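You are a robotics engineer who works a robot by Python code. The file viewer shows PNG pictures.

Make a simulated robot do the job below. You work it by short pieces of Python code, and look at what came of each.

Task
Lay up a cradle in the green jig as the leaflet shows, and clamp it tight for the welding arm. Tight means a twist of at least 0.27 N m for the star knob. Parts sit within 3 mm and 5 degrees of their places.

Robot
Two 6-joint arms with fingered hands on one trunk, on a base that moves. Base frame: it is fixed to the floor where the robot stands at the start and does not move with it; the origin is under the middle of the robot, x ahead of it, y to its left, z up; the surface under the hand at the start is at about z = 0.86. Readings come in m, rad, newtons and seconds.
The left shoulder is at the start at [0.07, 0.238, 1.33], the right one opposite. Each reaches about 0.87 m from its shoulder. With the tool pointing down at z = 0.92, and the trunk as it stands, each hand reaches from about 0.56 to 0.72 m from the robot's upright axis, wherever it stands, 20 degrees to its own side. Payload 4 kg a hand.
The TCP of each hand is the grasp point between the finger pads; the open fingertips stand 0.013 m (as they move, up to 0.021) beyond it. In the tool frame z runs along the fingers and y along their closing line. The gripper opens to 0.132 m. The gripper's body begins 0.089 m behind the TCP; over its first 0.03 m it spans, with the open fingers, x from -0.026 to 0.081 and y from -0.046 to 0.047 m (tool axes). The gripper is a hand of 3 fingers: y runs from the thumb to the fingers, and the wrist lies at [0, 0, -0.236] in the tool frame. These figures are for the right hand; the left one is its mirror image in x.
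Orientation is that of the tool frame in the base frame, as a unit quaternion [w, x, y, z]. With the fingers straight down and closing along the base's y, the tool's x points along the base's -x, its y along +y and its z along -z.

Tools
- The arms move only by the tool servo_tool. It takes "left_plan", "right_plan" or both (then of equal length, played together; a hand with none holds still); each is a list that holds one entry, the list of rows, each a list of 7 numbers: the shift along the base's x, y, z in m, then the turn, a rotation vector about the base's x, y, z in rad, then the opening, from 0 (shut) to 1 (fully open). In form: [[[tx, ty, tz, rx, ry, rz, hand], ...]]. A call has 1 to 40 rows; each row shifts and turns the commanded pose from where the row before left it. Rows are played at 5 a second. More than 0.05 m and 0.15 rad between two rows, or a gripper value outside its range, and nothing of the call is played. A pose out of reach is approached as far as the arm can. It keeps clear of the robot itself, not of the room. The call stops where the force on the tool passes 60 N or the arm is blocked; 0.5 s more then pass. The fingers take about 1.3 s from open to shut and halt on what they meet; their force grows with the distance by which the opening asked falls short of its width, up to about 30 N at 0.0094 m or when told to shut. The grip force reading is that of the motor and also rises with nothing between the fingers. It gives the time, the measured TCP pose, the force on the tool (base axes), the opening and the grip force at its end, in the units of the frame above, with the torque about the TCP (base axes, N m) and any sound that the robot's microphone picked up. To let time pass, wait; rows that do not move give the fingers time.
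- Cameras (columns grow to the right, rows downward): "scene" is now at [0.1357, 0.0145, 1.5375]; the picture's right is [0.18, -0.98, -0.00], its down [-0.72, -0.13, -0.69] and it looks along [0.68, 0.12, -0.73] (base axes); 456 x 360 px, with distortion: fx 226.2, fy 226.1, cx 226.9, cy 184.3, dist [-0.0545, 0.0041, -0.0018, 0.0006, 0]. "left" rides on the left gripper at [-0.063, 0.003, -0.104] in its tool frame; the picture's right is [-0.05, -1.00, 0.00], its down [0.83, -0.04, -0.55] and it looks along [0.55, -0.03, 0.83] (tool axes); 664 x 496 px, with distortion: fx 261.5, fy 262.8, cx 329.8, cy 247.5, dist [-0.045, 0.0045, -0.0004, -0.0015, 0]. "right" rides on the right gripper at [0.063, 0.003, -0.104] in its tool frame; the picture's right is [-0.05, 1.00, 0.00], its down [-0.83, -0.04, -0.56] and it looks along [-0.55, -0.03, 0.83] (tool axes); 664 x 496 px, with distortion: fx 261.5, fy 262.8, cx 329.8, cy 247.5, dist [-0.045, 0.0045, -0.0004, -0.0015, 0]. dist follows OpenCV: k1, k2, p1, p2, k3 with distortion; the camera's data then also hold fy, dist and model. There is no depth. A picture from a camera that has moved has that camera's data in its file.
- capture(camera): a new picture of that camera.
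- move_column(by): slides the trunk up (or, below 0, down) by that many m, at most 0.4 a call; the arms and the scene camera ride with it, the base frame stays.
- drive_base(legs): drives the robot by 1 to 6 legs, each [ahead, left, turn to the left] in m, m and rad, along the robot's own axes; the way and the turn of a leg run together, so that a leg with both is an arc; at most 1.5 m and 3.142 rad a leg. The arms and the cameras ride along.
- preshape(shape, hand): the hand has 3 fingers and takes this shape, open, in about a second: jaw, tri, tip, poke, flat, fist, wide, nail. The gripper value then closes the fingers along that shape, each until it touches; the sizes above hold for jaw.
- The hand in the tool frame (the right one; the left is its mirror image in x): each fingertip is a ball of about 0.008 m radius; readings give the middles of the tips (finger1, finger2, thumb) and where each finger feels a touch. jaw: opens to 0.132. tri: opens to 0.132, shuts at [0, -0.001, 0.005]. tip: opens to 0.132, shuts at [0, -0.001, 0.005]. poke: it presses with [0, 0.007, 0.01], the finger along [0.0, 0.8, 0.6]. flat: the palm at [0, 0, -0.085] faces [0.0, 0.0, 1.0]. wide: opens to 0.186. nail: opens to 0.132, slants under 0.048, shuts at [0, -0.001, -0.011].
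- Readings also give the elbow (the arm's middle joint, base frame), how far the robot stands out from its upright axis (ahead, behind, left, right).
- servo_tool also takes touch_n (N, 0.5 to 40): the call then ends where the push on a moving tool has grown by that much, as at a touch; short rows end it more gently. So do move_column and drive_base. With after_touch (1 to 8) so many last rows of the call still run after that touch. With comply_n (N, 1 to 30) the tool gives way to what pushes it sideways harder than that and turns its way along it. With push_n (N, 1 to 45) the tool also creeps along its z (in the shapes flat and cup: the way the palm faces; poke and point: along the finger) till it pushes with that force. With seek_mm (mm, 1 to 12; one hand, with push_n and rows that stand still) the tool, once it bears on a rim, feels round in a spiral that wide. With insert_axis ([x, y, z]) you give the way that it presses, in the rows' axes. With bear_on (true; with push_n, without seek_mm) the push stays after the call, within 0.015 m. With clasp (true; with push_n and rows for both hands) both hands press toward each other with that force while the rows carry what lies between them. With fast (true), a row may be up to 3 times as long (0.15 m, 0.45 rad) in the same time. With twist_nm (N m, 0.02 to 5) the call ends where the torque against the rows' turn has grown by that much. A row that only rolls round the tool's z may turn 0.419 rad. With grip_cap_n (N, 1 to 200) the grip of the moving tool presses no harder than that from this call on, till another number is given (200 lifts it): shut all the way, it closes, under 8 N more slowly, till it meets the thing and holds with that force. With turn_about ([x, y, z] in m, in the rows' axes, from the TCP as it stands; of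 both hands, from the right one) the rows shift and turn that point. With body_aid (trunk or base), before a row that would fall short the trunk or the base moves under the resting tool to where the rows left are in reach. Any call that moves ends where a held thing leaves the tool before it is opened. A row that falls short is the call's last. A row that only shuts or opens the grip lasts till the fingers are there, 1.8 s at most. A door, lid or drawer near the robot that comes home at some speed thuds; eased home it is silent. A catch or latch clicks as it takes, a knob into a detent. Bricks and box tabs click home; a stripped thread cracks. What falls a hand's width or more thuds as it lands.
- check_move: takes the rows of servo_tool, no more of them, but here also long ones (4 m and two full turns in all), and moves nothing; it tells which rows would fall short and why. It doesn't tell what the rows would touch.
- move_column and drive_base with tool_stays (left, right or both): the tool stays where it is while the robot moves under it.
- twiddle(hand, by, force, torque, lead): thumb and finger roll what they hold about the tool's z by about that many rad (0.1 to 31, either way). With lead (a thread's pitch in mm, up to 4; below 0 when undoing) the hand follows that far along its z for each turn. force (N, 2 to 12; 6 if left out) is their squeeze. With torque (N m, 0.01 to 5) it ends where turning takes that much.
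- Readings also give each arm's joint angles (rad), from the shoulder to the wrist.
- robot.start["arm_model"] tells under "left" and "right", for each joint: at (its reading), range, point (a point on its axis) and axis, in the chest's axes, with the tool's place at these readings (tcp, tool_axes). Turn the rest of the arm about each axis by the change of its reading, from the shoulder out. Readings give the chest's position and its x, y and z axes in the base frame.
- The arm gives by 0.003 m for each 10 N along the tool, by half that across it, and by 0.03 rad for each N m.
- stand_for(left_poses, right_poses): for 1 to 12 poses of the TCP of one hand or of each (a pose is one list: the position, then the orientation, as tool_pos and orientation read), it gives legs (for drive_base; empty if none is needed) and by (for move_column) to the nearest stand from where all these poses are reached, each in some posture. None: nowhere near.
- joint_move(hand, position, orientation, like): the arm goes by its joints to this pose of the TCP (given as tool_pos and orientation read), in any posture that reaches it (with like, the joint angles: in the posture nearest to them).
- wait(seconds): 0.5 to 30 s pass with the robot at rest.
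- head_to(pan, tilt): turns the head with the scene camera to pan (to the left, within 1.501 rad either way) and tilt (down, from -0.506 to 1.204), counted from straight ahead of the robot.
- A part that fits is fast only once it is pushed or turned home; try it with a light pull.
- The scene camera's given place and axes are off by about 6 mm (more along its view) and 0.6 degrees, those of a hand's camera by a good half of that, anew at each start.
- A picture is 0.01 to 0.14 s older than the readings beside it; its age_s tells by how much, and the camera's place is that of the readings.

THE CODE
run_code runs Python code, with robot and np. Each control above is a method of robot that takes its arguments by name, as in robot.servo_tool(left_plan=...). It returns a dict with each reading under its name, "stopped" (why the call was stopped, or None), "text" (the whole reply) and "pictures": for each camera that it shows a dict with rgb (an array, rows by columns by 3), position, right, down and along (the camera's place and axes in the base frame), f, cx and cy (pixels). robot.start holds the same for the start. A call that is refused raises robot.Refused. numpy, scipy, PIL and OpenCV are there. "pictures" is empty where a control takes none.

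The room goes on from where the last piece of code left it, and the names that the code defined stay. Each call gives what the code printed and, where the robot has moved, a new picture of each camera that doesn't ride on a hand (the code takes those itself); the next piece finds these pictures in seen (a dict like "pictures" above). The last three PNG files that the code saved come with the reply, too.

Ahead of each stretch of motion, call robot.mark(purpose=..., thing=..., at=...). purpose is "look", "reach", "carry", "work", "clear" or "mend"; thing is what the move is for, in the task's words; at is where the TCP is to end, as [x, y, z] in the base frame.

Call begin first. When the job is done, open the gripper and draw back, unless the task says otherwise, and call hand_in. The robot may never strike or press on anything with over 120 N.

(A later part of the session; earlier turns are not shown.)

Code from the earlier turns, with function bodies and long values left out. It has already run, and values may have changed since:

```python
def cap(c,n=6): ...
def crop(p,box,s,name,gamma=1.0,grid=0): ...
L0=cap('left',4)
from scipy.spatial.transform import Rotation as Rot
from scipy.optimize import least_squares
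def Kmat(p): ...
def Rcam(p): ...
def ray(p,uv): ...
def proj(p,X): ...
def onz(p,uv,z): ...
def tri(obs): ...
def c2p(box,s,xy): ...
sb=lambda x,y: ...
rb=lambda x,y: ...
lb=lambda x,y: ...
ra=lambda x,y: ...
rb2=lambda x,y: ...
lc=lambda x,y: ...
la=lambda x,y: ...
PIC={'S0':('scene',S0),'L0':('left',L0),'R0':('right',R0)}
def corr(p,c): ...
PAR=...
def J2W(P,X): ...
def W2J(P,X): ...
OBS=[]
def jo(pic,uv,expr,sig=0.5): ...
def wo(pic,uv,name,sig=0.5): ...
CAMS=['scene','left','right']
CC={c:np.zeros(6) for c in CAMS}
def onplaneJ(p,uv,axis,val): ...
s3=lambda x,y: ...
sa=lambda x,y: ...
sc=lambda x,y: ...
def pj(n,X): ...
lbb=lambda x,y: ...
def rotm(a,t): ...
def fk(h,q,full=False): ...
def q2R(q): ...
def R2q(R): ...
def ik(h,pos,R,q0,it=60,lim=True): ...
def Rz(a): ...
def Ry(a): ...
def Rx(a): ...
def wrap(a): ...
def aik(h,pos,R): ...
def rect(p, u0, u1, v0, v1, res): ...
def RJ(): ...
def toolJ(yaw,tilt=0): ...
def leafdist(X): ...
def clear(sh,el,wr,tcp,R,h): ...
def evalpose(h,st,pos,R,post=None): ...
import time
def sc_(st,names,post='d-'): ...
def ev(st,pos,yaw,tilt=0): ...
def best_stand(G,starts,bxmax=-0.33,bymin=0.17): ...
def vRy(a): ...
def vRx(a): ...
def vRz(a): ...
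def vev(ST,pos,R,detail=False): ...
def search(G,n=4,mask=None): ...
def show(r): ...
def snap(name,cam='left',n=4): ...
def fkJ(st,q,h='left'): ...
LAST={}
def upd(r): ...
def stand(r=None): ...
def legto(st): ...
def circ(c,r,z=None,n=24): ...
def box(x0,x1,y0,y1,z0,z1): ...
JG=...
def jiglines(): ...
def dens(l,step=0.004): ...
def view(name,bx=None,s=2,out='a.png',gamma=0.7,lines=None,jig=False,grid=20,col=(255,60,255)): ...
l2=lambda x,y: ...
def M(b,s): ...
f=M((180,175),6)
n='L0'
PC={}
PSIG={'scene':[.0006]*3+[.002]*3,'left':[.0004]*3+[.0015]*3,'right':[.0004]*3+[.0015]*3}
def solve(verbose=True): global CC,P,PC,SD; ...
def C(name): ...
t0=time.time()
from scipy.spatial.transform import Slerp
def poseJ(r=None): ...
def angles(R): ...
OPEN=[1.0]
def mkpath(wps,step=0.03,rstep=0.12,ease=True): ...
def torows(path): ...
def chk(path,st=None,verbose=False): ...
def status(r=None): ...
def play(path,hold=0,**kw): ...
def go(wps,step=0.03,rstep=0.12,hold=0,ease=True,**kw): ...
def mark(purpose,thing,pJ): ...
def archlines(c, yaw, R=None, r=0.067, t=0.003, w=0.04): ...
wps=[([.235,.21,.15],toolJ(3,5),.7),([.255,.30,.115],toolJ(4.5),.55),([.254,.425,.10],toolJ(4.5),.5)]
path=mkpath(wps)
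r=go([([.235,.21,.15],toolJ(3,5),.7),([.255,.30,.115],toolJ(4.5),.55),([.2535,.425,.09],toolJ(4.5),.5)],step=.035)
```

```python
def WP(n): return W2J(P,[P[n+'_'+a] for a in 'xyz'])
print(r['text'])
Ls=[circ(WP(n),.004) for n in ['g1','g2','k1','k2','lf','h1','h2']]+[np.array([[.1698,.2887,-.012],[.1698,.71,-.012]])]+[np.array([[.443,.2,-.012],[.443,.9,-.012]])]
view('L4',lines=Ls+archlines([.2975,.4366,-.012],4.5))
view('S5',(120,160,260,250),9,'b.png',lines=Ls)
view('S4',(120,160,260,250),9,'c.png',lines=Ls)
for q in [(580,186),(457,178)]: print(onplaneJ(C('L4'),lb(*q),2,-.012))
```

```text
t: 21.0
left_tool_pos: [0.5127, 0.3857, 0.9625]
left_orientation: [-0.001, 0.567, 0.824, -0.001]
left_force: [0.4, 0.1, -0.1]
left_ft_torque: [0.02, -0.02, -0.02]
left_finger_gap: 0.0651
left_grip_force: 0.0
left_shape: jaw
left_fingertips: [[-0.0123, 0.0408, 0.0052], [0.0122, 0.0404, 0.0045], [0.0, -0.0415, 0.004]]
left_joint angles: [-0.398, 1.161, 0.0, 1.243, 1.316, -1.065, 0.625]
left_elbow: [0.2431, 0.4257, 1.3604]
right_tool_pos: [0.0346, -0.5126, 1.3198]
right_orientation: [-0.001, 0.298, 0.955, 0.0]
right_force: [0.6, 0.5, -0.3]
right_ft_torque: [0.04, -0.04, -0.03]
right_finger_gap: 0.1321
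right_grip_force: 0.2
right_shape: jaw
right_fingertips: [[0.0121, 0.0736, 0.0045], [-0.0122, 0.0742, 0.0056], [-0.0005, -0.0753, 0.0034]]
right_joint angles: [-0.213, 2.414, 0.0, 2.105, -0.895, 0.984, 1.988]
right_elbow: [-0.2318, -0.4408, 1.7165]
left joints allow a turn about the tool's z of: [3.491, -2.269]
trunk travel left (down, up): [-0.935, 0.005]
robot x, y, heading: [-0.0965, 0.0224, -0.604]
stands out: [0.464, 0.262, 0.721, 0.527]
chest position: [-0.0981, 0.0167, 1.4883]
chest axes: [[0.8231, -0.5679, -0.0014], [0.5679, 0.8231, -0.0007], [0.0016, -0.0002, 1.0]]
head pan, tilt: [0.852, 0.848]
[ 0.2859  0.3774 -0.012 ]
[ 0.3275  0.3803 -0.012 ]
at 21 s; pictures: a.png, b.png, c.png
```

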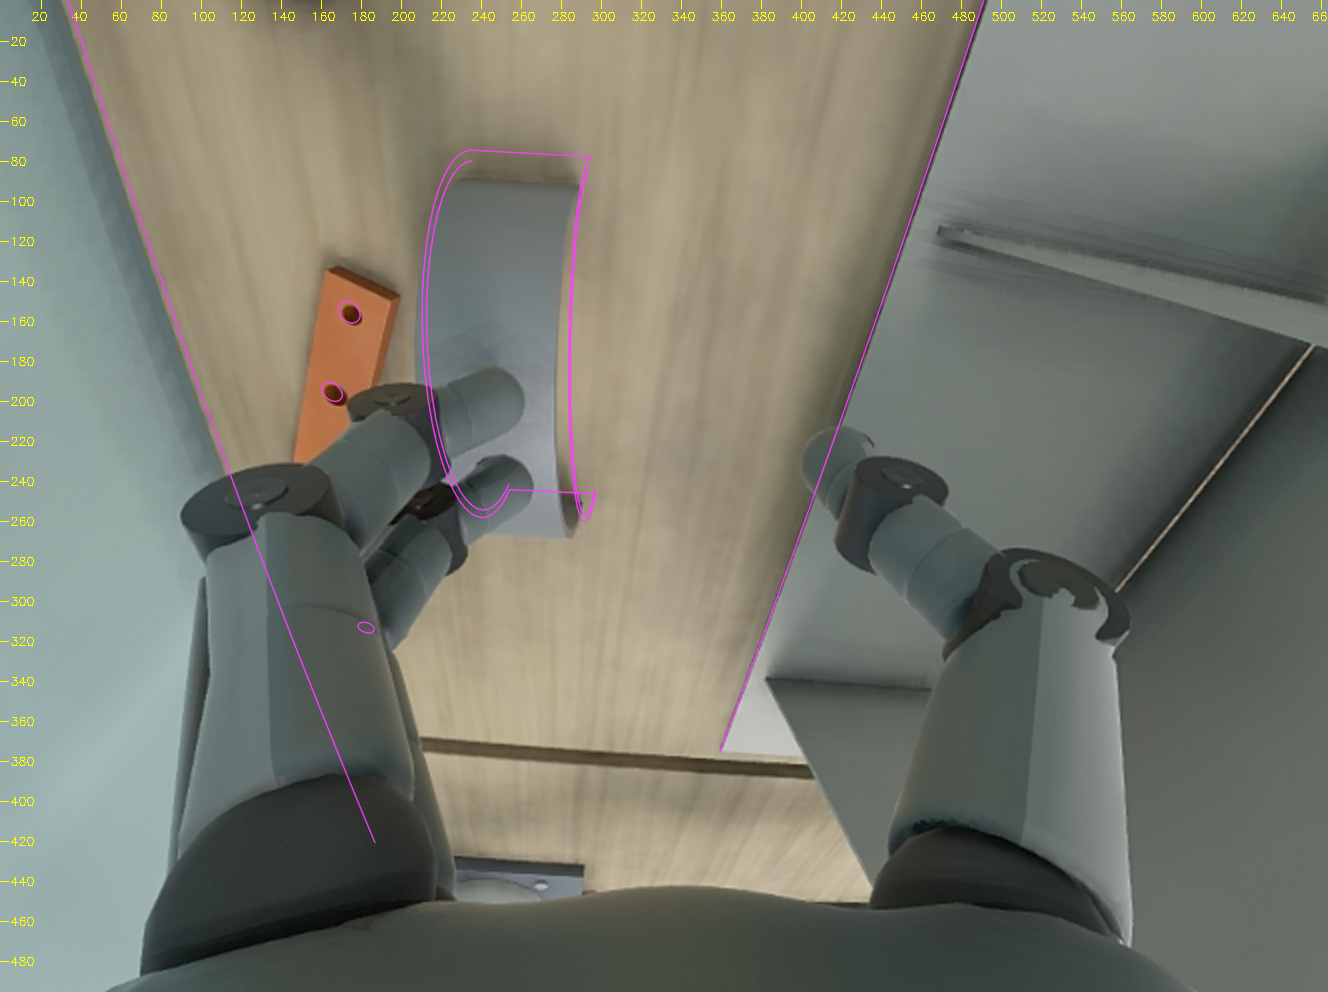

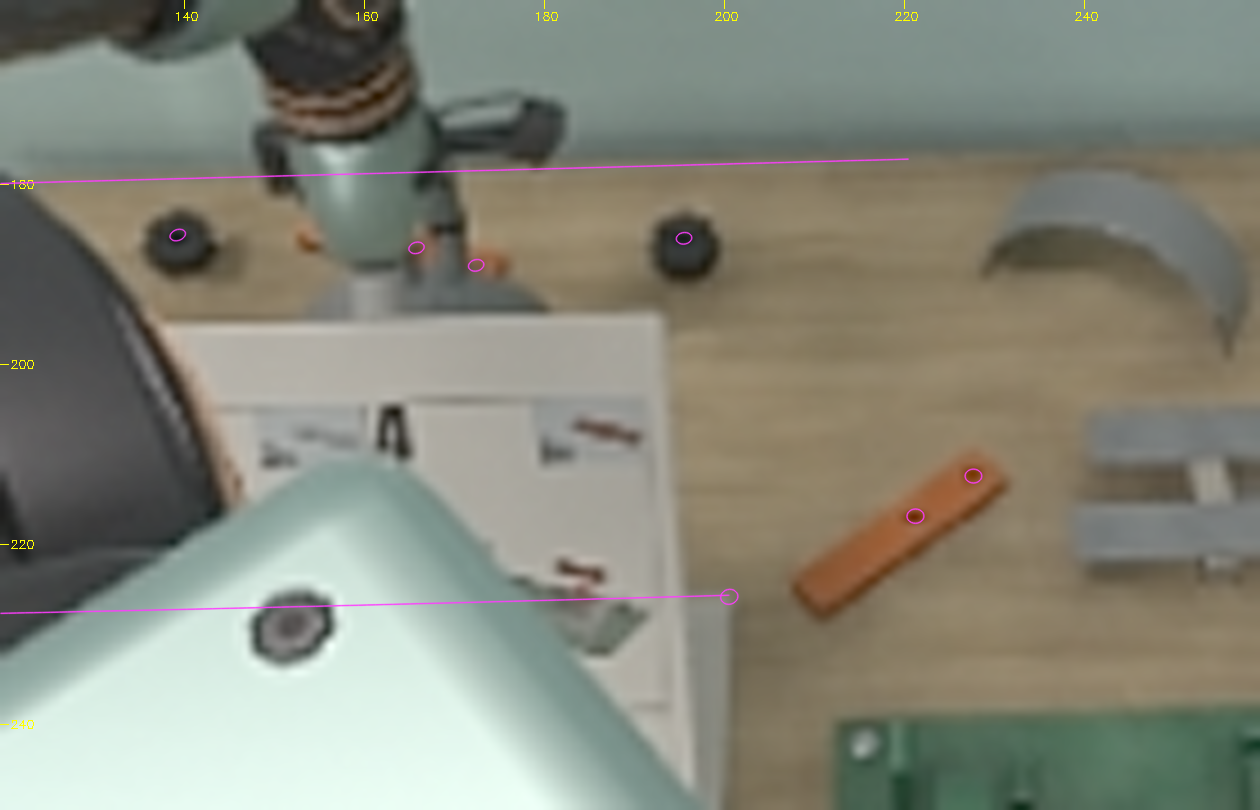

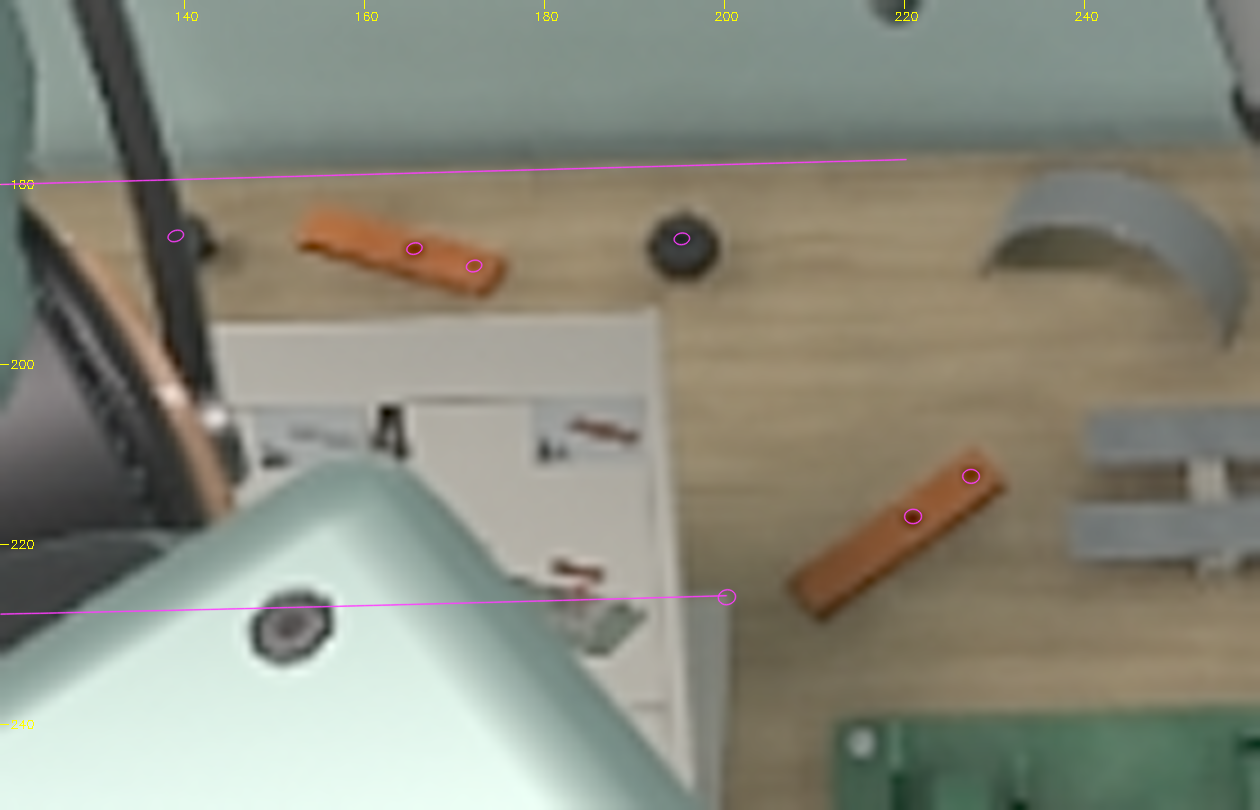

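```python
from scipy.ndimage import map_coordinates, gaussian_filter
def edgefit(names,fn,x0,sig0,win=(6,3,2,1.5),masks=None,minc=3.0,verbose=True):
    """fn(x,name)-> list of polylines (J frame, dense, fixed count). Finds edges along normals and fits x."""
    x=np.array(x0,float); sig0=np.array(sig0,float)
    ims={n:gaussian_filter(C(n)['f32'],(0.6,0.6,0)) for n in names}; cams={n:C(n) for n in names}
    def pts(x,n): return [proj(cams[n],J2W(P,l)) for l in fn(x,n)]
    for w in win:
        T={}
        for n in names:
            U=pts(x,n); N=[]
            for u in U:
                t=np.gradient(u,axis=0); t/=np.linalg.norm(t,axis=1)[:,None]+1e-9; N.append(np.stack([-t[:,1],t[:,0]],1))
            U=np.vstack(U);N=np.vstack(N); ds=np.arange(-w-.5,w+.51,.25); Q=U[:,None]+N[:,None]*ds[None,:,None]; Tn=np.stack([N[:,1],-N[:,0]],1)
            prof=0
            for o in (-1,0,1):
                QQ=Q+o*Tn[:,None]; prof=prof+np.stack([map_coordinates(ims[n][...,c],[QQ[...,1],QQ[...,0]],order=1,mode='nearest') for c in range(3)],-1)/3
            g=np.linalg.norm(prof[:,4:]-prof[:,:-4],axis=-1); dd=ds[2:-2]; k=g.argmax(1); ii=np.arange(len(k))
            ok=(k>0)&(k<g.shape[1]-1)&(g.max(1)>minc)&(U[:,0]>3)&(U[:,0]<ims[n].shape[1]-4)&(U[:,1]>3)&(U[:,1]<ims[n].shape[0]-4)
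            if masks and n in masks:
                for b in masks[n]: ok&=~((U[:,0]>b[0])&(U[:,0]<b[2])&(U[:,1]>b[1])&(U[:,1]<b[3]))
            k=np.clip(k,1,g.shape[1]-2); a,b,c=g[ii,k-1],g[ii,k],g[ii,k+1]; off=dd[k]+0.25*np.clip(0.5*(a-c)/(a-2*b+c-1e-9),-1,1)
            T[n]=(U+N*off[:,None],N,ok)
        def res(x):
            return np.concatenate([((np.vstack(pts(x,n))-T[n][0])*T[n][1]).sum(1)[T[n][2]]/0.5 for n in names]+[(x-x0)/sig0])
        s=least_squares(res,x,x_scale=sig0,loss='cauchy',f_scale=1.5); x=s.x
    sd=np.sqrt(np.diag(np.linalg.pinv(s.jac.T@s.jac)))
    if verbose: print('fit',np.round(x,4),'±',np.round(sd,4),'n',[int(T[n][2].sum()) for n in names],'med res px',np.round(np.median(np.abs(s.fun))*0.5,2))
    return x
def seg(a,b,n=12): return np.array(a,float)+(np.array(b,float)-np.array(a,float))*np.linspace(0,1,n)[:,None]
def arc(x,r,a0,a1,n=25):
    a=np.radians(np.linspace(a0,a1,n)); return np.stack([a*0+x,r*np.cos(a),r*np.sin(a)],1)
def camJ(n): return W2J(P,C(n)['position'])
def archvis(c,R,n,r=.067,w=.04,foot=True):
    """visible outer edges of an arch seen from picture n"""
    o=R.T@(camJ(n)-c); ph=np.degrees(np.arctan2(o[2],o[1])); half=np.degrees(np.arccos(r/np.hypot(o[1],o[2])))
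    a0,a1=max(3,ph-half+4),min(177,ph+half-4); L=[arc(s*w/2,r,a0,a1) for s in (-1,1)]
    for a in (ph-half,ph+half):
        a=np.radians(np.clip(a,0,180))
        if foot or 0<a<np.pi: L.append(seg([-w*.4,r*np.cos(a),r*np.sin(a)],[w*.4,r*np.cos(a),r*np.sin(a)],8))
    return [c+l@R.T for l in L]
fn=lambda x,n:archvis(np.array([x[0],x[1],x[3]]),Rz(x[2]),n,x[4],x[5])
xa=edgefit(['L4'],fn,[.3015,.446,.078,-.012,.067,.04],[.01,.01,.1,.002,.002,.001],masks={'L4':[(170,180,268,300)]})
view('L4',(180,70,330,290),5,'a.png',lines=fn(xa,'L4'))
print(np.degrees(xa[2]))
for dz in [.159,.14,.12,.1]:
    s_=stand(); s_[3]=dz; print(dz,vev(s_,[xa[0],xa[1],.056],toolJ(4.5),True))
def onplaneT(name,uv,axis,val,r):
    o,d=ray(C(name),uv); R=q2R(r['left_orientation']); a=R.T@(o-np.array(r['left_tool_pos'])); b=R.T@d
    return a+b*(val-a[axis])/b[axis]
for q,xx in [((394,398),-.022),((257,492),-.023),((900,483),-.010),((1055,580),-.012),((492,400),-.0123),((836,460),0)]: print(q,onplaneT('L4',lb(*q),0,xx,r)*1000)
```

```text
fit [ 0.301   0.4453  0.0625 -0.0122  0.0672  0.0396] ± [0.0004 0.0007 0.0032 0.0018 0.0006 0.0004] n [44] med res px 0.27
3.578164367096833
0.159 (array([0.2244]), array([[ 0.0662,  0.9403,  0.    ,  0.7329,  1.0684, -1.1669,  0.2537]]), array([0.0561]))
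0.14 (array([0.2092]), array([[-0.0113,  0.9943, -0.    ,  0.8369,  1.1283, -1.1881,  0.3149]]), array([0.0523]))
0.12 (array([0.2002]), array([[-0.086 ,  1.0557, -0.    ,  0.9271,  1.1961, -1.1991,  0.3699]]), array([0.05]))
0.1 (array([0.147]), array([[-0.1604,  1.1238, -0.    ,  1.0038,  1.272 , -1.1983,  0.4182]]), array([0.0496]))
(394, 398) [-22.      51.1939 -14.116 ]
(257, 492) [-23.      55.2417 -47.0708]
(900, 483) [-10.     -46.1776 -16.148 ]
(1055, 580) [-12.     -58.7753 -45.692 ]
(492, 400) [-12.3     40.3135   8.2984]
(836, 460) [  0.     -43.0152   9.9073]
at 21 s; pictures: a.png
```

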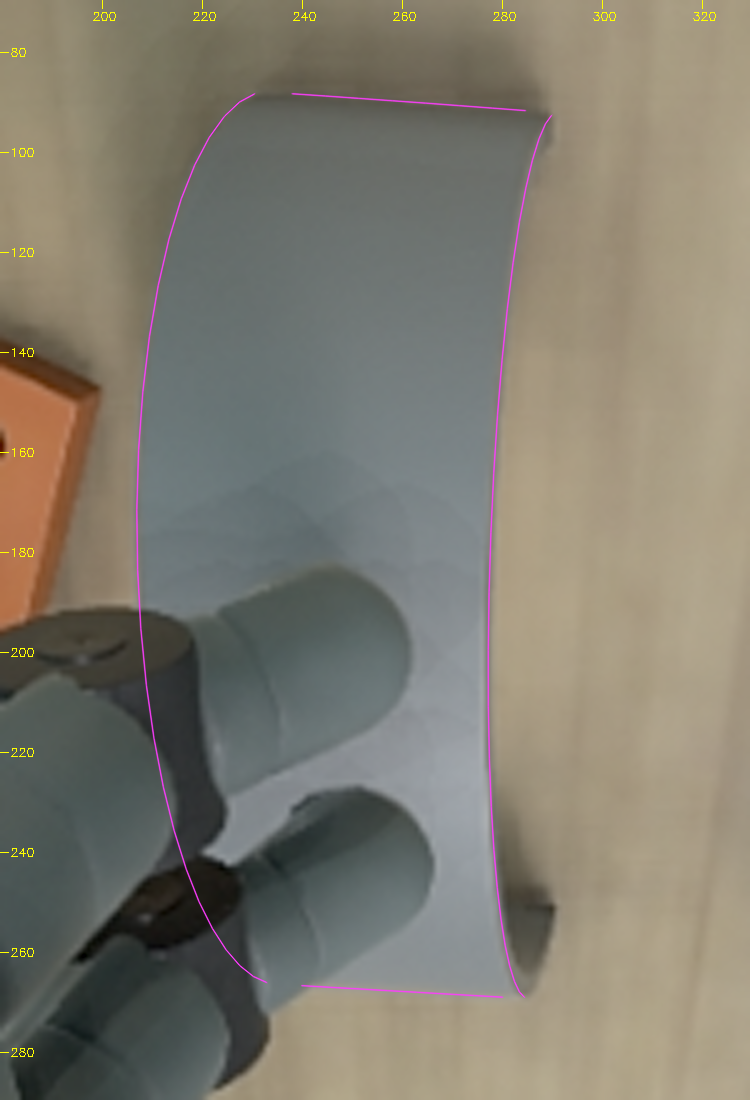

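```python
ya=np.degrees(xa[2])
mark("reach","arch behind the leaflet",[xa[0],xa[1],.0555])
r=go([([xa[0]-.004,xa[1]-.002,.084],toolJ(ya),.48),([xa[0],xa[1],.074],toolJ(ya),.47),([xa[0],xa[1],.0555],toolJ(ya),.45)],step=.02)
snap('L5')
def tipcirc(name,r,rad=0.008):
    p,R=poseJ(r); o=camJ(name); L=[]
    for t in r['left_fingertips']:
        c=p+R@t; d=(c-o)/np.linalg.norm(c-o); u=np.cross(d,[0,0,1.]);u/=np.linalg.norm(u); v=np.cross(d,u); a=np.linspace(0,2*np.pi,30)[:,None]
        L.append(c+rad*(np.cos(a)*u+np.sin(a)*v))
    return L
RD_={'L5':r}
view('L5',(180,60,480,340),4,'a.png',lines=fn(xa,'L5')+tipcirc('L5',r))
print(r['left_fingertips'])
```

```text
rows 6 min margin 0.138 at 0 min clearance 0.056 max dq 0.13
t 22.6 stop None | J [301.5 445.3  55.2] ang [ 3.86 -0.02 -0.16] | F_J [ 0.3  0.  -0.5] T_J [ 0.02  0.01 -0.02] | gap 0.0595 grip 0.0 | dz 0.159 {"left joints allow a turn about the tool's z of": [3.142, -2.618]}
[[-0.0112, 0.0381, 0.005], [0.0117, 0.0381, 0.0049], [0.0004, -0.0382, 0.0044]]
at 23 s; pictures: scene, a.png
```

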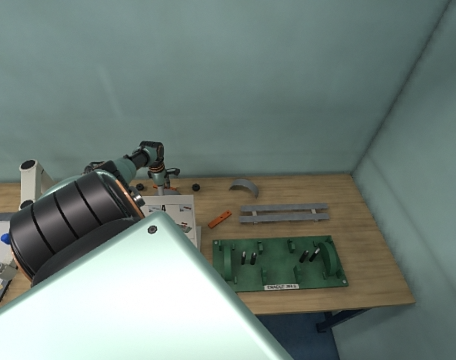

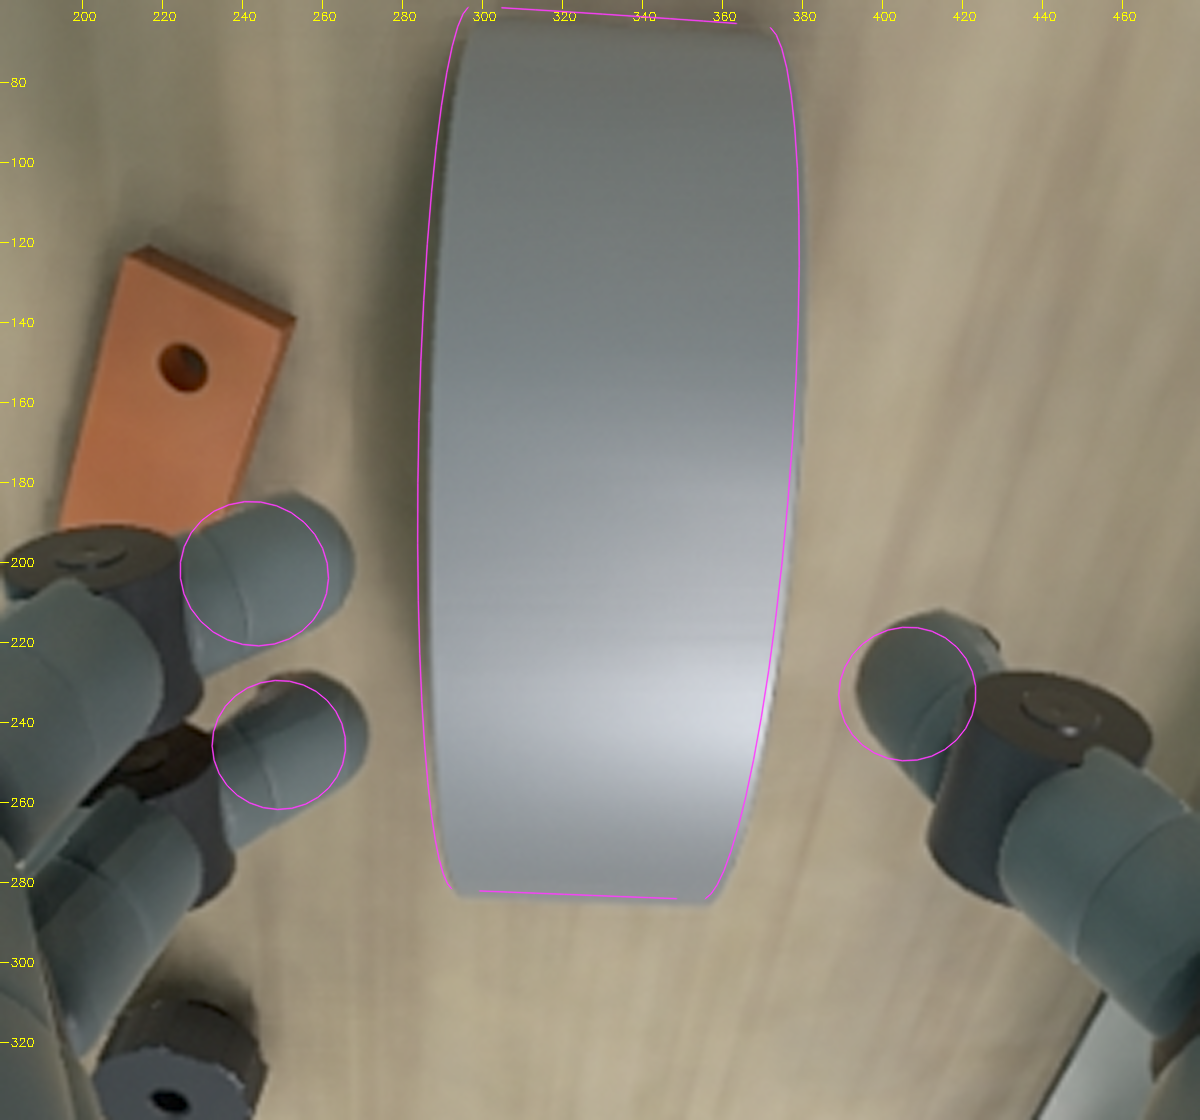

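```python
rr=robot.capture(camera='left'); print([k for k in rr if 'left' in k], rr['left_tool_pos'], LAST['left_tool_pos'], rr['left_fingertips'])
def cam_in_tool(p,r):
    R=q2R(r['left_orientation']); return R.T@(np.array(p['position'])-r['left_tool_pos']), Rcam(p)@R
ct=[cam_in_tool(L0,robot.start),cam_in_tool(rr['pictures']['left'],rr),cam_in_tool(PIC['L4'][1],dict(left_tool_pos=[0.5127, 0.3857, 0.9625],left_orientation=[-0.001, 0.567, 0.824, -0.001]))]
for a,b in ct: print(a,b.ravel())
TP=dict(L0); TP['position']=np.mean([c[0] for c in ct],0); TP['right'],TP['down'],TP['along']=np.mean([c[1] for c in ct],0)
PIC['T']=('left',TP)
def tool_obs(uv,X,sig=1.0):
    nm=f'tp{len(OBS)}'
    for k,v in zip('xyz',X): PAR[nm+'_'+k]=(v,0.0004)
    OBS.append(('T',np.array(uv,float),None,sig,nm))
ft=r['left_fingertips']
tool_obs((249.5,200.5),[-.012,ft[0][1],.005]);tool_obs((255,243),[.012,ft[1][1],.005]);tool_obs((410.5,229),[0,ft[2][1],.004])
tool_obs((245.3,199.7),[-.012,.0406,.005]);tool_obs((250.3,243),[.012,.0406,.005]);tool_obs((417.5,229),[0,-.0415,.004])
wo('L5',c2p((180,60),4,(183,367)),'g2',.3); wo('L5',c2p((180,60),4,(170,1101)),'k2',.3)
view('L4',(140,120,210,220),10,'a.png')
def blob(name,uv,rad=8,dark=True):
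    p=C(name); x0,y0=int(uv[0])-rad,int(uv[1])-rad; a=p['f32'][y0:y0+2*rad+1,x0:x0+2*rad+1,0]
    bg=np.median(np.concatenate([a[0],a[-1],a[:,0],a[:,-1]])); w=np.clip((bg-a)/(bg*0.35),0,1) if dark else np.clip((a-bg)/((a.max()-bg)*0.7),0,1)
    w[w<0.3]=0; yy,xx=np.mgrid[:a.shape[0],:a.shape[1]]
    return np.array([x0+(w*xx).sum()/w.sum(),y0+(w*yy).sum()/w.sum()])
print(blob('L4',(176,157),7),blob('L4',(167.5,197),7))
wo('L4',blob('L4',(176,157),7),'g2',.3); wo('L4',blob('L4',(167.5,197),7),'g1',.3)
solve()
xa=edgefit(['L4','L5'],fn,xa,[.01,.01,.1,.002,.002,.001],masks={'L4':[(170,180,268,300)]})
view('L5',(180,60,480,340),4,'b.png',lines=fn(xa,'L5')+tipcirc('L5',r)); status()
```

```text
Traceback (most recent call last):
  File "code30", line 2, in <module>
    rr=robot.capture(camera='left'); print([k for k in rr if 'left' in k], rr['left_tool_pos'], LAST['left_tool_pos'], rr['left_fingertips'])
                                                                           ~~^^^^^^^^^^^^^^^^^
KeyError: 'left_tool_pos'
at 23 s; pictures: none, as the robot has not moved
```

```python
def cam_in_tool(p,r):
    R=q2R(r['left_orientation']); return R.T@(np.array(p['position'])-r['left_tool_pos']), Rcam(p)@R
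ct=[cam_in_tool(L0,robot.start),cam_in_tool(PIC['L5'][1],r),cam_in_tool(PIC['L4'][1],dict(left_tool_pos=[0.5127, 0.3857, 0.9625],left_orientation=[-0.001, 0.567, 0.824, -0.001]))]
for a,b in ct: print(a,b.ravel())
TP=dict(L0); TP['position']=np.mean([c[0] for c in ct],0); TP['right'],TP['down'],TP['along']=np.mean([c[1] for c in ct],0)
PIC['T']=('left',TP)
def tool_obs(uv,X,sig=1.0):
    nm=f'tp{len(OBS)}'
    for k,v in zip('xyz',X): PAR[nm+'_'+k]=(v,0.0004)
    OBS.append(('T',np.array(uv,float),None,sig,nm))
ft=r['left_fingertips']
tool_obs((249.5,200.5),[-.012,ft[0][1],.005]);tool_obs((255,243),[.012,ft[1][1],.005]);tool_obs((410.5,229),[0,ft[2][1],.004])
tool_obs((245.3,199.7),[-.012,.0406,.005]);tool_obs((250.3,243),[.012,.0406,.005]);tool_obs((417.5,229),[0,-.0415,.004])
wo('L5',c2p((180,60),4,(183,367)),'g2',.3); wo('L5',c2p((180,60),4,(170,1101)),'k2',.3)
view('L4',(140,120,210,220),10,'a.png',grid=5)
def blob(name,uv,rad=8,dark=True):
    p=C(name); x0,y0=int(uv[0])-rad,int(uv[1])-rad; a=p['f32'][y0:y0+2*rad+1,x0:x0+2*rad+1,0]
    bg=np.median(np.concatenate([a[0],a[-1],a[:,0],a[:,-1]])); w=np.clip((bg-a)/(bg*0.35),0,1) if dark else np.clip((a-bg)/((a.max()-bg)*0.7),0,1)
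    w[w<0.3]=0; yy,xx=np.mgrid[:a.shape[0],:a.shape[1]]
    return np.array([x0+(w*xx).sum()/w.sum(),y0+(w*yy).sum()/w.sum()])
print(blob('L4',(176,157),7),blob('L4',(167.5,197),7))
wo('L4',blob('L4',(176,157),7),'g2',.3); wo('L4',blob('L4',(167.5,197),7),'g1',.3)
solve()
xa=edgefit(['L4','L5'],fn,xa,[.01,.01,.1,.002,.002,.001],masks={'L4':[(170,180,268,300)]})
view('L5',(180,60,480,340),4,'b.png',lines=fn(xa,'L5')+tipcirc('L5',r)); status()
```

```text
[-0.0635  0.0021 -0.1031] [-0.0531 -0.9986  0.0007  0.8304 -0.0446 -0.5554  0.5546 -0.0289  0.8316]
[-0.0634  0.0025 -0.1034] [-0.0493 -0.9988  0.0008  0.8306 -0.0415 -0.5553  0.5547 -0.0267  0.8316]
[-0.0641  0.0054 -0.1029] [-0.0543 -0.9985  0.0004  0.831  -0.0454 -0.5544  0.5536 -0.0298  0.8323]
[175.6248 157.1908] [168.0273 197.5762]
  big L3 -x1,i1,ih [-1.4974  0.4117]
  big L3 x0,o0,0 [0.0501 1.7423]
  big L3 x1,o0,oh [ 0.6808 -1.5456]
  big L3 -x1,o0,oh [1.3368 1.6277]
  big L3 -x1,o0,0 [-1.8834 -1.5809]
rms 0.6558726039449587
jx=390.1±0.7 jy=-91.6±0.6 jz=875.3±1.1 jh=284.8±1.6 px=98.7±0.4 py=238.3±0.6 bx=85.8±0.2 by=225.4±0.4 bz=2.4±0.5 sy=127.6±0.3 sz=92.2±0.4 ny=91.7±0.2 nz=80.1±0.4 qy=60.0±0.2 qt=5.7±0.1 qx0=30.3±0.2 qx1=83.0±0.2 qz0=39.0±0.4 qx2=46.6±0.2 qz2=45.5±0.4 s0=174.1±0.5 s1=195.1±0.6 sb=62.5±0.3 i0=155.8±0.4 i1=163.1±0.4 ih=10.1±0.7 o0=206.3±0.5 o1=213.6±0.5 oh=44.8±0.6 x0=52.2±0.3 x1=73.6±0.2 hz=66.9±0.6 zt=-12.0±2.0
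h1 [204.4 201.2  -2.6]; h2 [226.2 172.9  -2.8]; s1r [ 171.  -255.4    7.6]; s1l [172.7 128.2   6.1]; s1lf [201.7 128.2   6.8]; s2l [226.3 116.6   5.4]; s2lf [256.1 116.8   5.4]; k1 [371. 318.  10.]; k2 [382.7 585.1  10.1]; g1 [380.3 461.9  -3.3]; g2 [368.1 428.3  -3.6]; a2n [238.7 368.1 -11.8]; a2f [278.3 371.8 -12.3]; lf [170.  289.  -13.4]; tp181 [-349.2  237.4 -870.4]; tp182 [-326.5  230.8 -870.3]; tp183 [-359.6  160.9 -871.1]; tp184 [-348.6  239.6 -870.3]; tp185 [-325.8  233.1 -870.3]; tp186 [-360.7  157.7 -871.1]; 
CC left [-1.0673  2.9594 -0.8303 -3.8641  2.9558  0.4171] [0.4806 0.526  0.7511 1.4394 1.3437 1.6316]
S0 [-0.  -0.   0.   0.1  0.  -0.1]; L0 [-0.2 -0.1 -0.4  1.2  0.1 -0.4]; R0 [-0.1  0.  -0.1 -0.2 -0.2 -0.7]; S3 [-0.   0.1  0.  -0.5 -0.2  0.2]; L1 [ 0.1  0.1  0.1 -1.4  0.2 -1.7]; S4 [ 0.1 -0.  -0.  -0.   0.3 -0.3]; L2 [ 0.3  0.1 -0.1 -0.   0.8  0.5]; L3 [ 0.1  0.3  0.6 -1.2 -0.1  1.1]; L4 [ 0.2 -0.   0.1 -0.2  0.7  0.4]; L5 [-0.4 -0.3 -0.3  1.1 -0.7 -0.4]; T [-0.2  0.  -0.1 -0.1 -0.5  0.6]; 
fit [ 0.3025  0.4446  0.0618 -0.0109  0.0668  0.0391] ± [0.0001 0.0002 0.0014 0.0005 0.0003 0.0001] n [42, 66] med res px 0.39
t 22.6 stop None | J [302.1 443.6  53. ] ang [ 3.73 -0.02 -0.16] | F_J [ 0.3  0.  -0.5] T_J [ 0.02  0.01 -0.02] | gap 0.0595 grip 0.0 | dz 0.159 {"left joints allow a turn about the tool's z of": [3.142, -2.618]}
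at 23 s; pictures: a.png, b.png
```

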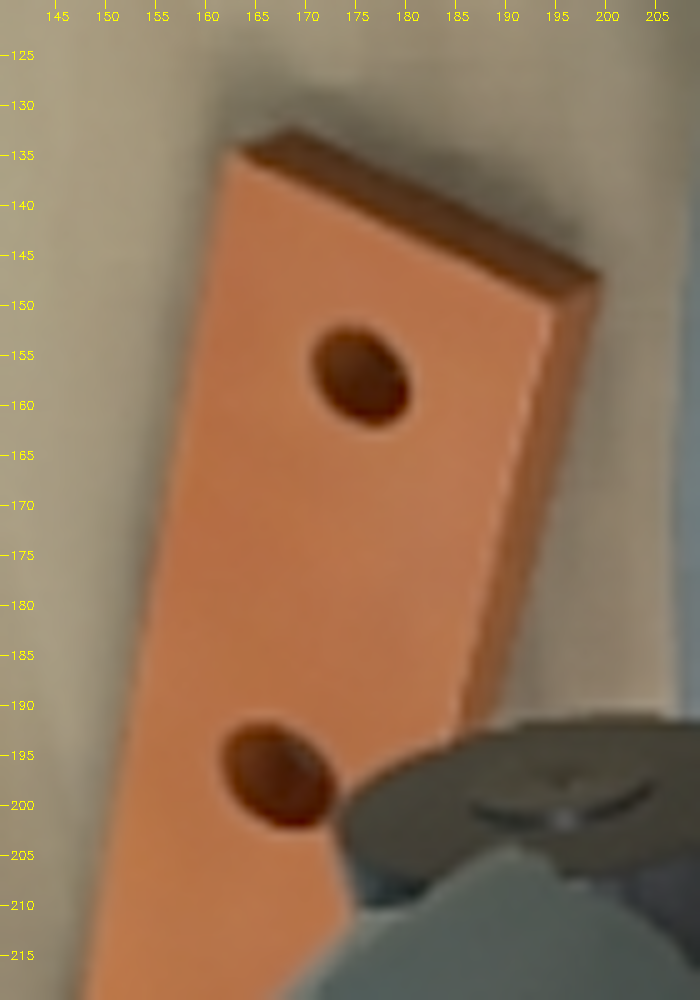

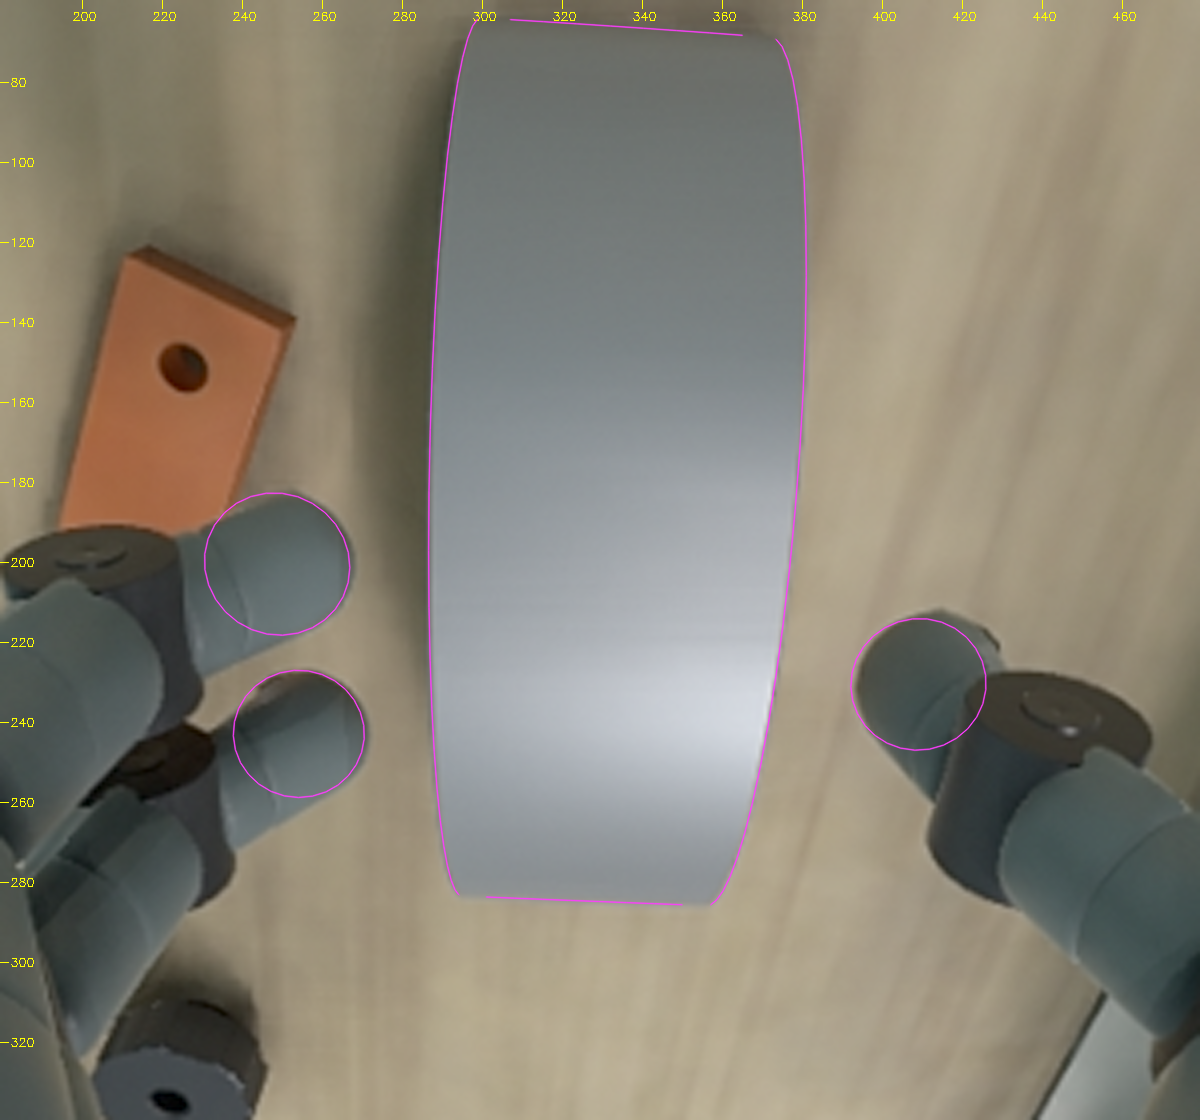

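```python
MT=np.array([-0.0634,0.0027,-0.1035]); MR=Rcam(TP)
def tool_from_pic(name,refined=False):
    p=PIC[name][1]
    if refined: p=corr(p,PC.get(name,np.zeros(6)))
    R=Rcam(p).T@MR; t=np.array(p['position'])-R@MT
    return W2J(P,t),RJ().T@R
print(tool_from_pic('L5')[0],angles(tool_from_pic('L5')[1]))
ya=np.degrees(xa[2])
mark("reach","arch behind the leaflet",[xa[0],xa[1],.057])
path=mkpath([([xa[0],xa[1],.057],toolJ(ya),.36)],ease=False)
path+= [(path[-1][0],path[-1][1],0.0)]
r=play(path,hold=2,grip_cap_n=20)
print(r['text'].split('right_tool_pos')[0])
snap('L6'); view('L6',(180,60,480,340),4,'a.png',lines=fn(xa,'L6')+tipcirc('L6',r))
```

```text
[0.302  0.4437 0.053 ] [ 3.56 -0.01 -0.14]
t 24.3 stop None | J [302.6 444.8  56.8] ang [ 3.22 -0.02 -0.16] | F_J [ 0.2  0.1 -0.4] T_J [ 0.01 -0.02  0.  ] | gap 0.0361 grip 20.4 | dz 0.159 {'left_mean force': [0.14, 0.05, 0.24], 'left_touch': [[-0.0113, 0.0197, 0.0061], [0.0116, 0.02, 0.0055], [0.0, -0.0199, 0.0041]], 'right_mean force': [-0.07, -0.08, 0.29], "left joints allow a turn about the tool's z of": [3.142, -2.618]}
t: 24.3
left_tool_pos: [0.5556, 0.4203, 0.9321]
left_orientation: [0.001, 0.577, 0.817, -0.001]
left_force: [0.2, 0.2, -0.4]
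left_mean force: [0.14, 0.05, 0.24]
left_ft_torque: [0.02, -0.02, 0.0]
left_finger_gap: 0.0361
left_grip_force: 20.4
left_shape: jaw
left_fingertips: [[-0.0121, 0.026, 0.0054], [0.012, 0.0257, 0.0049], [0.0001, -0.026, 0.0037]]
left_touch: [[-0.0113, 0.0197, 0.0061], [0.0116, 0.02, 0.0055], [0.0, -0.0199, 0.0041]]
left_joint angles: [0.037, 0.958, 0.0, 0.764, 1.094, -1.168, 0.248]
left_elbow: [0.2731, 0.3678, 1.3078]
at 24 s; pictures: scene, a.png
```

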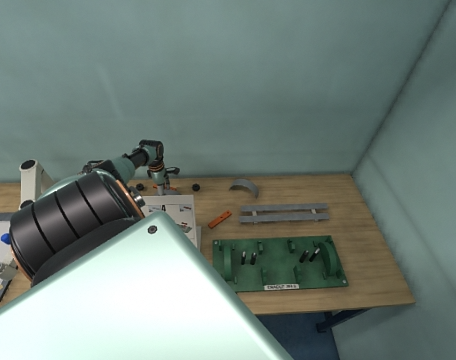

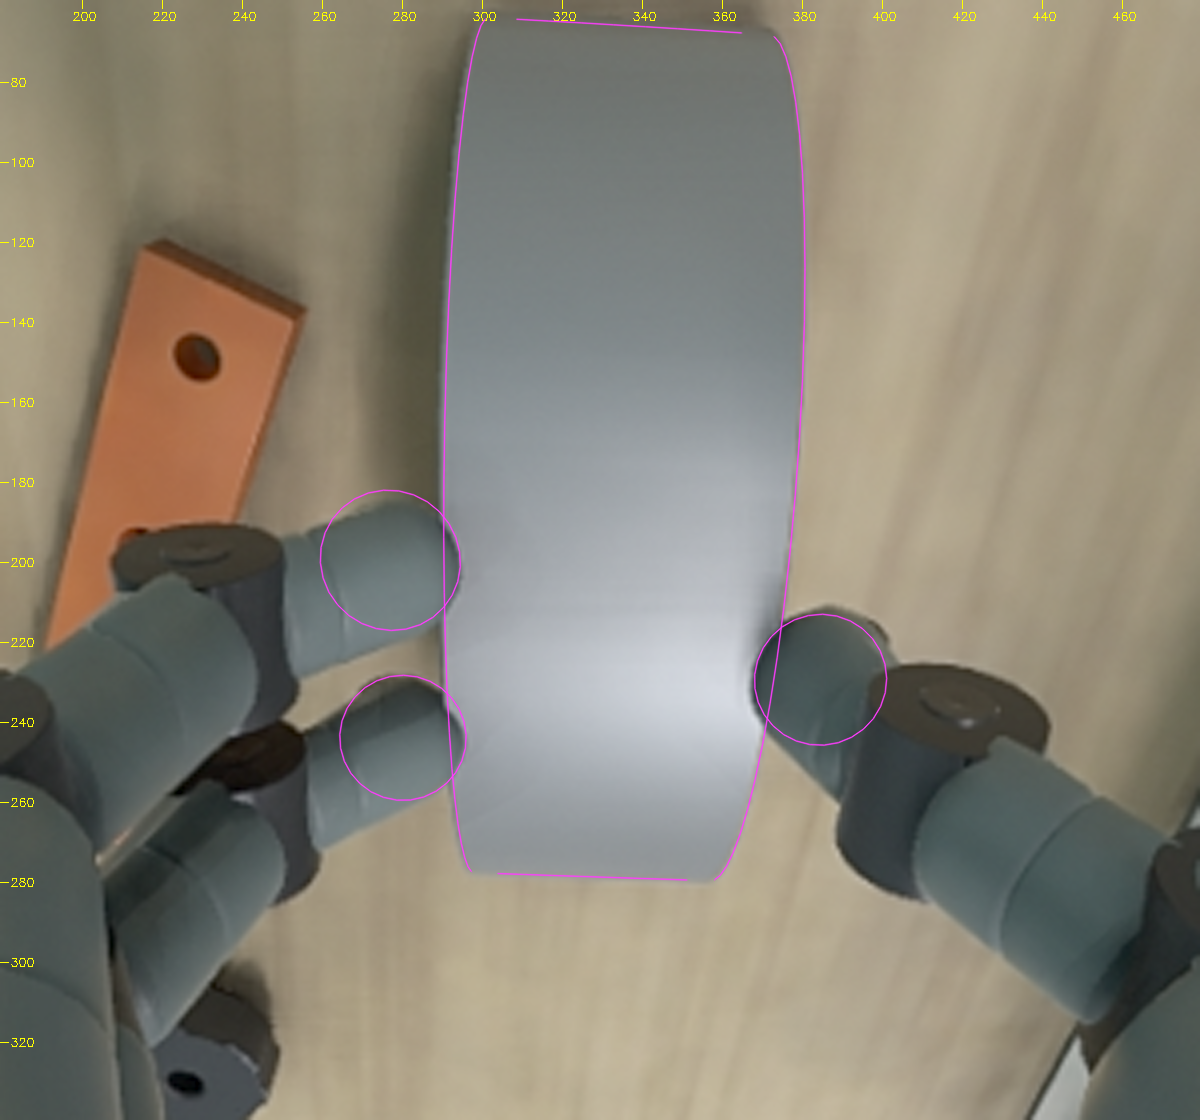

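```python
def toolpt(uv,axis,val):
    o,d=ray(C('T'),uv); return o+d*(val-o[axis])/d[axis]
view('L6',(100,150,580,420),2.7,'a.png',gamma=0.55)
for nm,q,xx in [('f distal',(228,198),-.0205),('f distal outer',(207,201),-.0205),('th distal',(420,236),-.0095),('th distal outer',(441.5,241),-.0095)]: print(nm,toolpt(q,0,xx)*1000)
# arch pose in the tool frame
pT,RT_=tool_from_pic('L6')
xa6=edgefit(['L6'],fn,xa,[.003,.003,.03,.0003,.0001,.0001],win=(3,2,1.5),masks={'L6':[(260,180,300,262),(360,208,400,250)]})
AT=RT_.T@(np.array([xa6[0],xa6[1],xa6[3]])-pT); print('arch centre in tool',AT*1000,'yaw diff',np.degrees(xa6[2])-angles(RT_)[0])
```

```text
f distal [-20.5     40.462  -14.1554]
f distal outer [-20.5     47.0507 -17.5607]
th distal [ -9.5    -34.469  -17.0844]
th distal outer [ -9.5    -42.2096 -20.1402]
fit [ 0.3028  0.4441  0.0598 -0.0101  0.0668  0.0392] ± [0.0001 0.0001 0.0016 0.0003 0.0001 0.0001] n [53] med res px 0.17
arch centre in tool [ 0.7999 -0.5471 68.6315] yaw diff 0.2048890547136688
at 24 s; pictures: a.png
```

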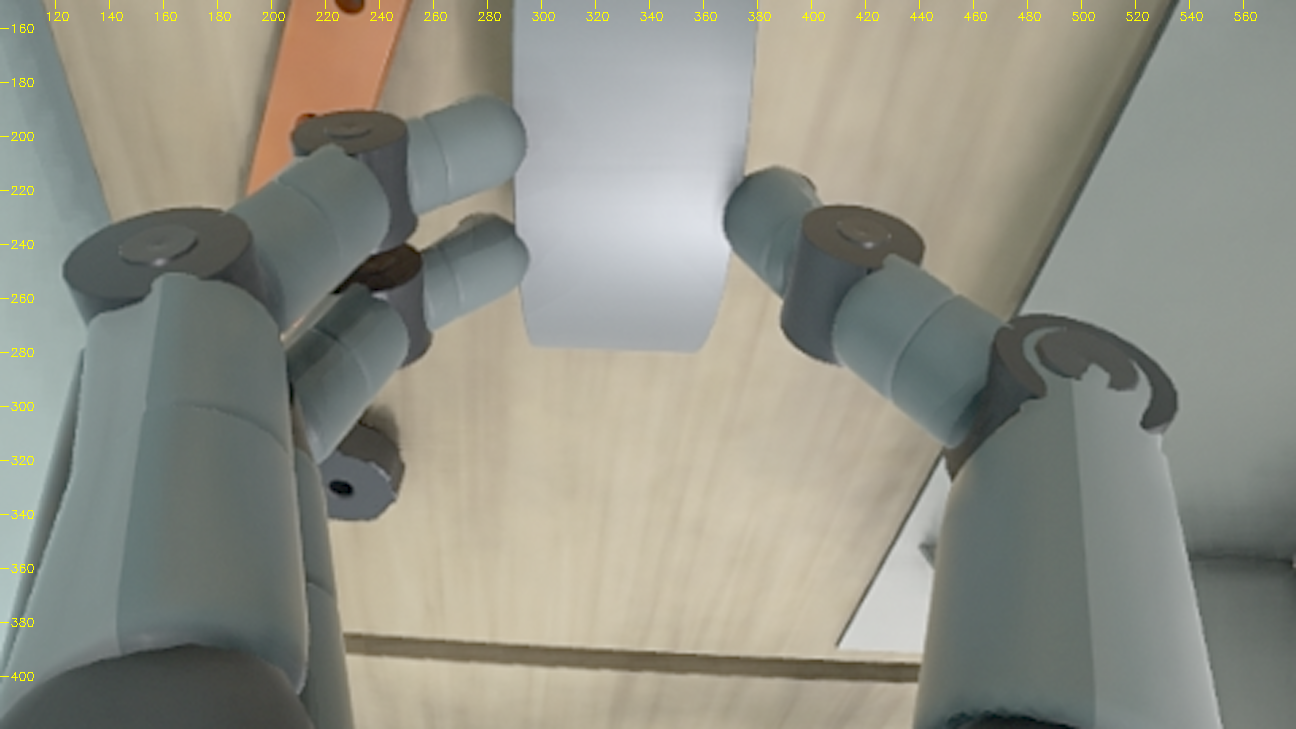

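```python
HAND=[([0,.06,-.045],.02),([0,-.055,-.045],.015),([0,0,-.12],.05),([0,0,-.17],.05),([-.068,0,-.115],.025),([.045,0,-.11],.02),([0,0,-.236],.075)]
def handclear(path,extra=[]):
    d=[min((leafdist(p+R@np.array(c))[0]-rad) for c,rad in HAND+extra) for p,R,_ in path]
    print('hand-leaflet clearance',np.round(min(d),3),'at',int(np.argmin(d)))
wps=[([.302,.44,.085],toolJ(3.3),0),([.29,.39,.10],toolJ(3.3),0),([.27,.27,.115],toolJ(20),0),([.20,.19,.135],toolJ(60),0),([.10,.18,.135],toolJ(85),0),([.0,.184,.128],toolJ(90),0)]
path=mkpath(wps,step=.035,rstep=.14); chk(path,verbose=True); handclear(path,[([.067,0,.068],.025),([-.067,0,.068],.025)])
print(vev(stand(),[0,.184,.068],toolJ(90),True))
mark("carry","arch to the left saddle",[0,.1845,.07])
r=play(path,hold=2)
print(r.get('left_touch'),r['left_mean force'])
snap('L7'); view('L7',jig=True)
```

```text
[0.302 0.443 0.07 ] 0.27 0.067 [ 0.    0.98  0.    0.82  1.12 -1.19  0.28]
[0.299 0.429 0.088] 0.24 0.078 [-0.06  1.03 -0.    0.95  1.15 -1.21  0.38]
[0.292 0.397 0.098] 0.24 0.081 [-0.08  1.03 -0.    1.07  1.12 -1.25  0.49]
[0.286 0.364 0.103] 0.28 0.079 [-0.04  1.   -0.    1.14  1.06 -1.3   0.64]
[0.28  0.331 0.107] 0.3 0.076 [ 0.01  0.94  0.    1.19  0.98 -1.36  0.77]
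[0.275 0.298 0.111] 0.29 0.072 [ 0.07  0.88  0.    1.22  0.89 -1.42  0.9 ]
[0.268 0.268 0.116] 0.27 0.068 [ 0.13  0.82  0.    1.25  0.82 -1.48  1.03]
[0.254 0.252 0.119] 0.26 0.066 [ 0.11  0.8   0.    1.32  0.8  -1.51  1.21]
[0.241 0.237 0.123] 0.26 0.064 [ 0.11  0.78  0.    1.38  0.77 -1.54  1.4 ]
[0.227 0.221 0.127] 0.25 0.062 [ 0.1   0.75  0.    1.44  0.74 -1.58  1.57]
[0.214 0.206 0.131] 0.25 0.061 [ 0.11  0.71  0.    1.49  0.71 -1.61  1.75]
[0.2   0.19  0.135] 0.25 0.062 [ 0.11  0.67  0.    1.53  0.67 -1.65  1.91]
[0.169 0.187 0.135] 0.26 0.064 [ 0.04  0.66  0.    1.65  0.67 -1.67  2.12]
[0.138 0.184 0.135] 0.28 0.07 [-0.02  0.64 -0.    1.76  0.64 -1.69  2.32]
[0.107 0.181 0.135] 0.29 0.079 [-0.08  0.6  -0.    1.85  0.61 -1.72  2.5 ]
[0.074 0.181 0.133] 0.26 0.093 [-0.15  0.56 -0.    1.95  0.56 -1.74  2.59]
[0.04  0.182 0.131] 0.24 0.112 [-0.21  0.49 -0.    2.04  0.49 -1.77  2.64]
[0.013 0.183 0.129] 0.22 0.129 [-0.27  0.42 -0.    2.1   0.42 -1.79  2.66]
[0.    0.184 0.128] 0.21 0.138 [-0.29  0.38 -0.    2.13  0.37 -1.8   2.66]
rows 19 min margin 0.209 at 18 min clearance 0.061 max dq 0.21
hand-leaflet clearance 0.027 at 15
(array([0.3707]), array([[-0.3043,  0.2946, -0.    ,  1.9562,  0.2813, -1.6364,  2.5691]]), array([0.1157]))
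t 28.4 stop stopped in row 19 (left hand): the held thing left the tool; the commanded pose is now the measured one | J [ 43.7 181.  132.4] ang [88.05  0.15  0.21] | F_J [ 0.7 -0.2  0.2] T_J [0.02 0.   0.01] | gap 0.0056 grip 0.0 | dz 0.16 {"left joints allow a turn about the tool's z of": [5.585, -0.349], 'stopped in row 19 (left hand)': 'the held thing left the tool; the commanded pose is now the measured one'}
Traceback (most recent call last):
  File "code34", line 11, in <module>
    print(r.get('left_touch'),r['left_mean force'])
                              ~^^^^^^^^^^^^^^^^^^^
KeyError: 'left_mean force'
at 28 s; pictures: scene
```

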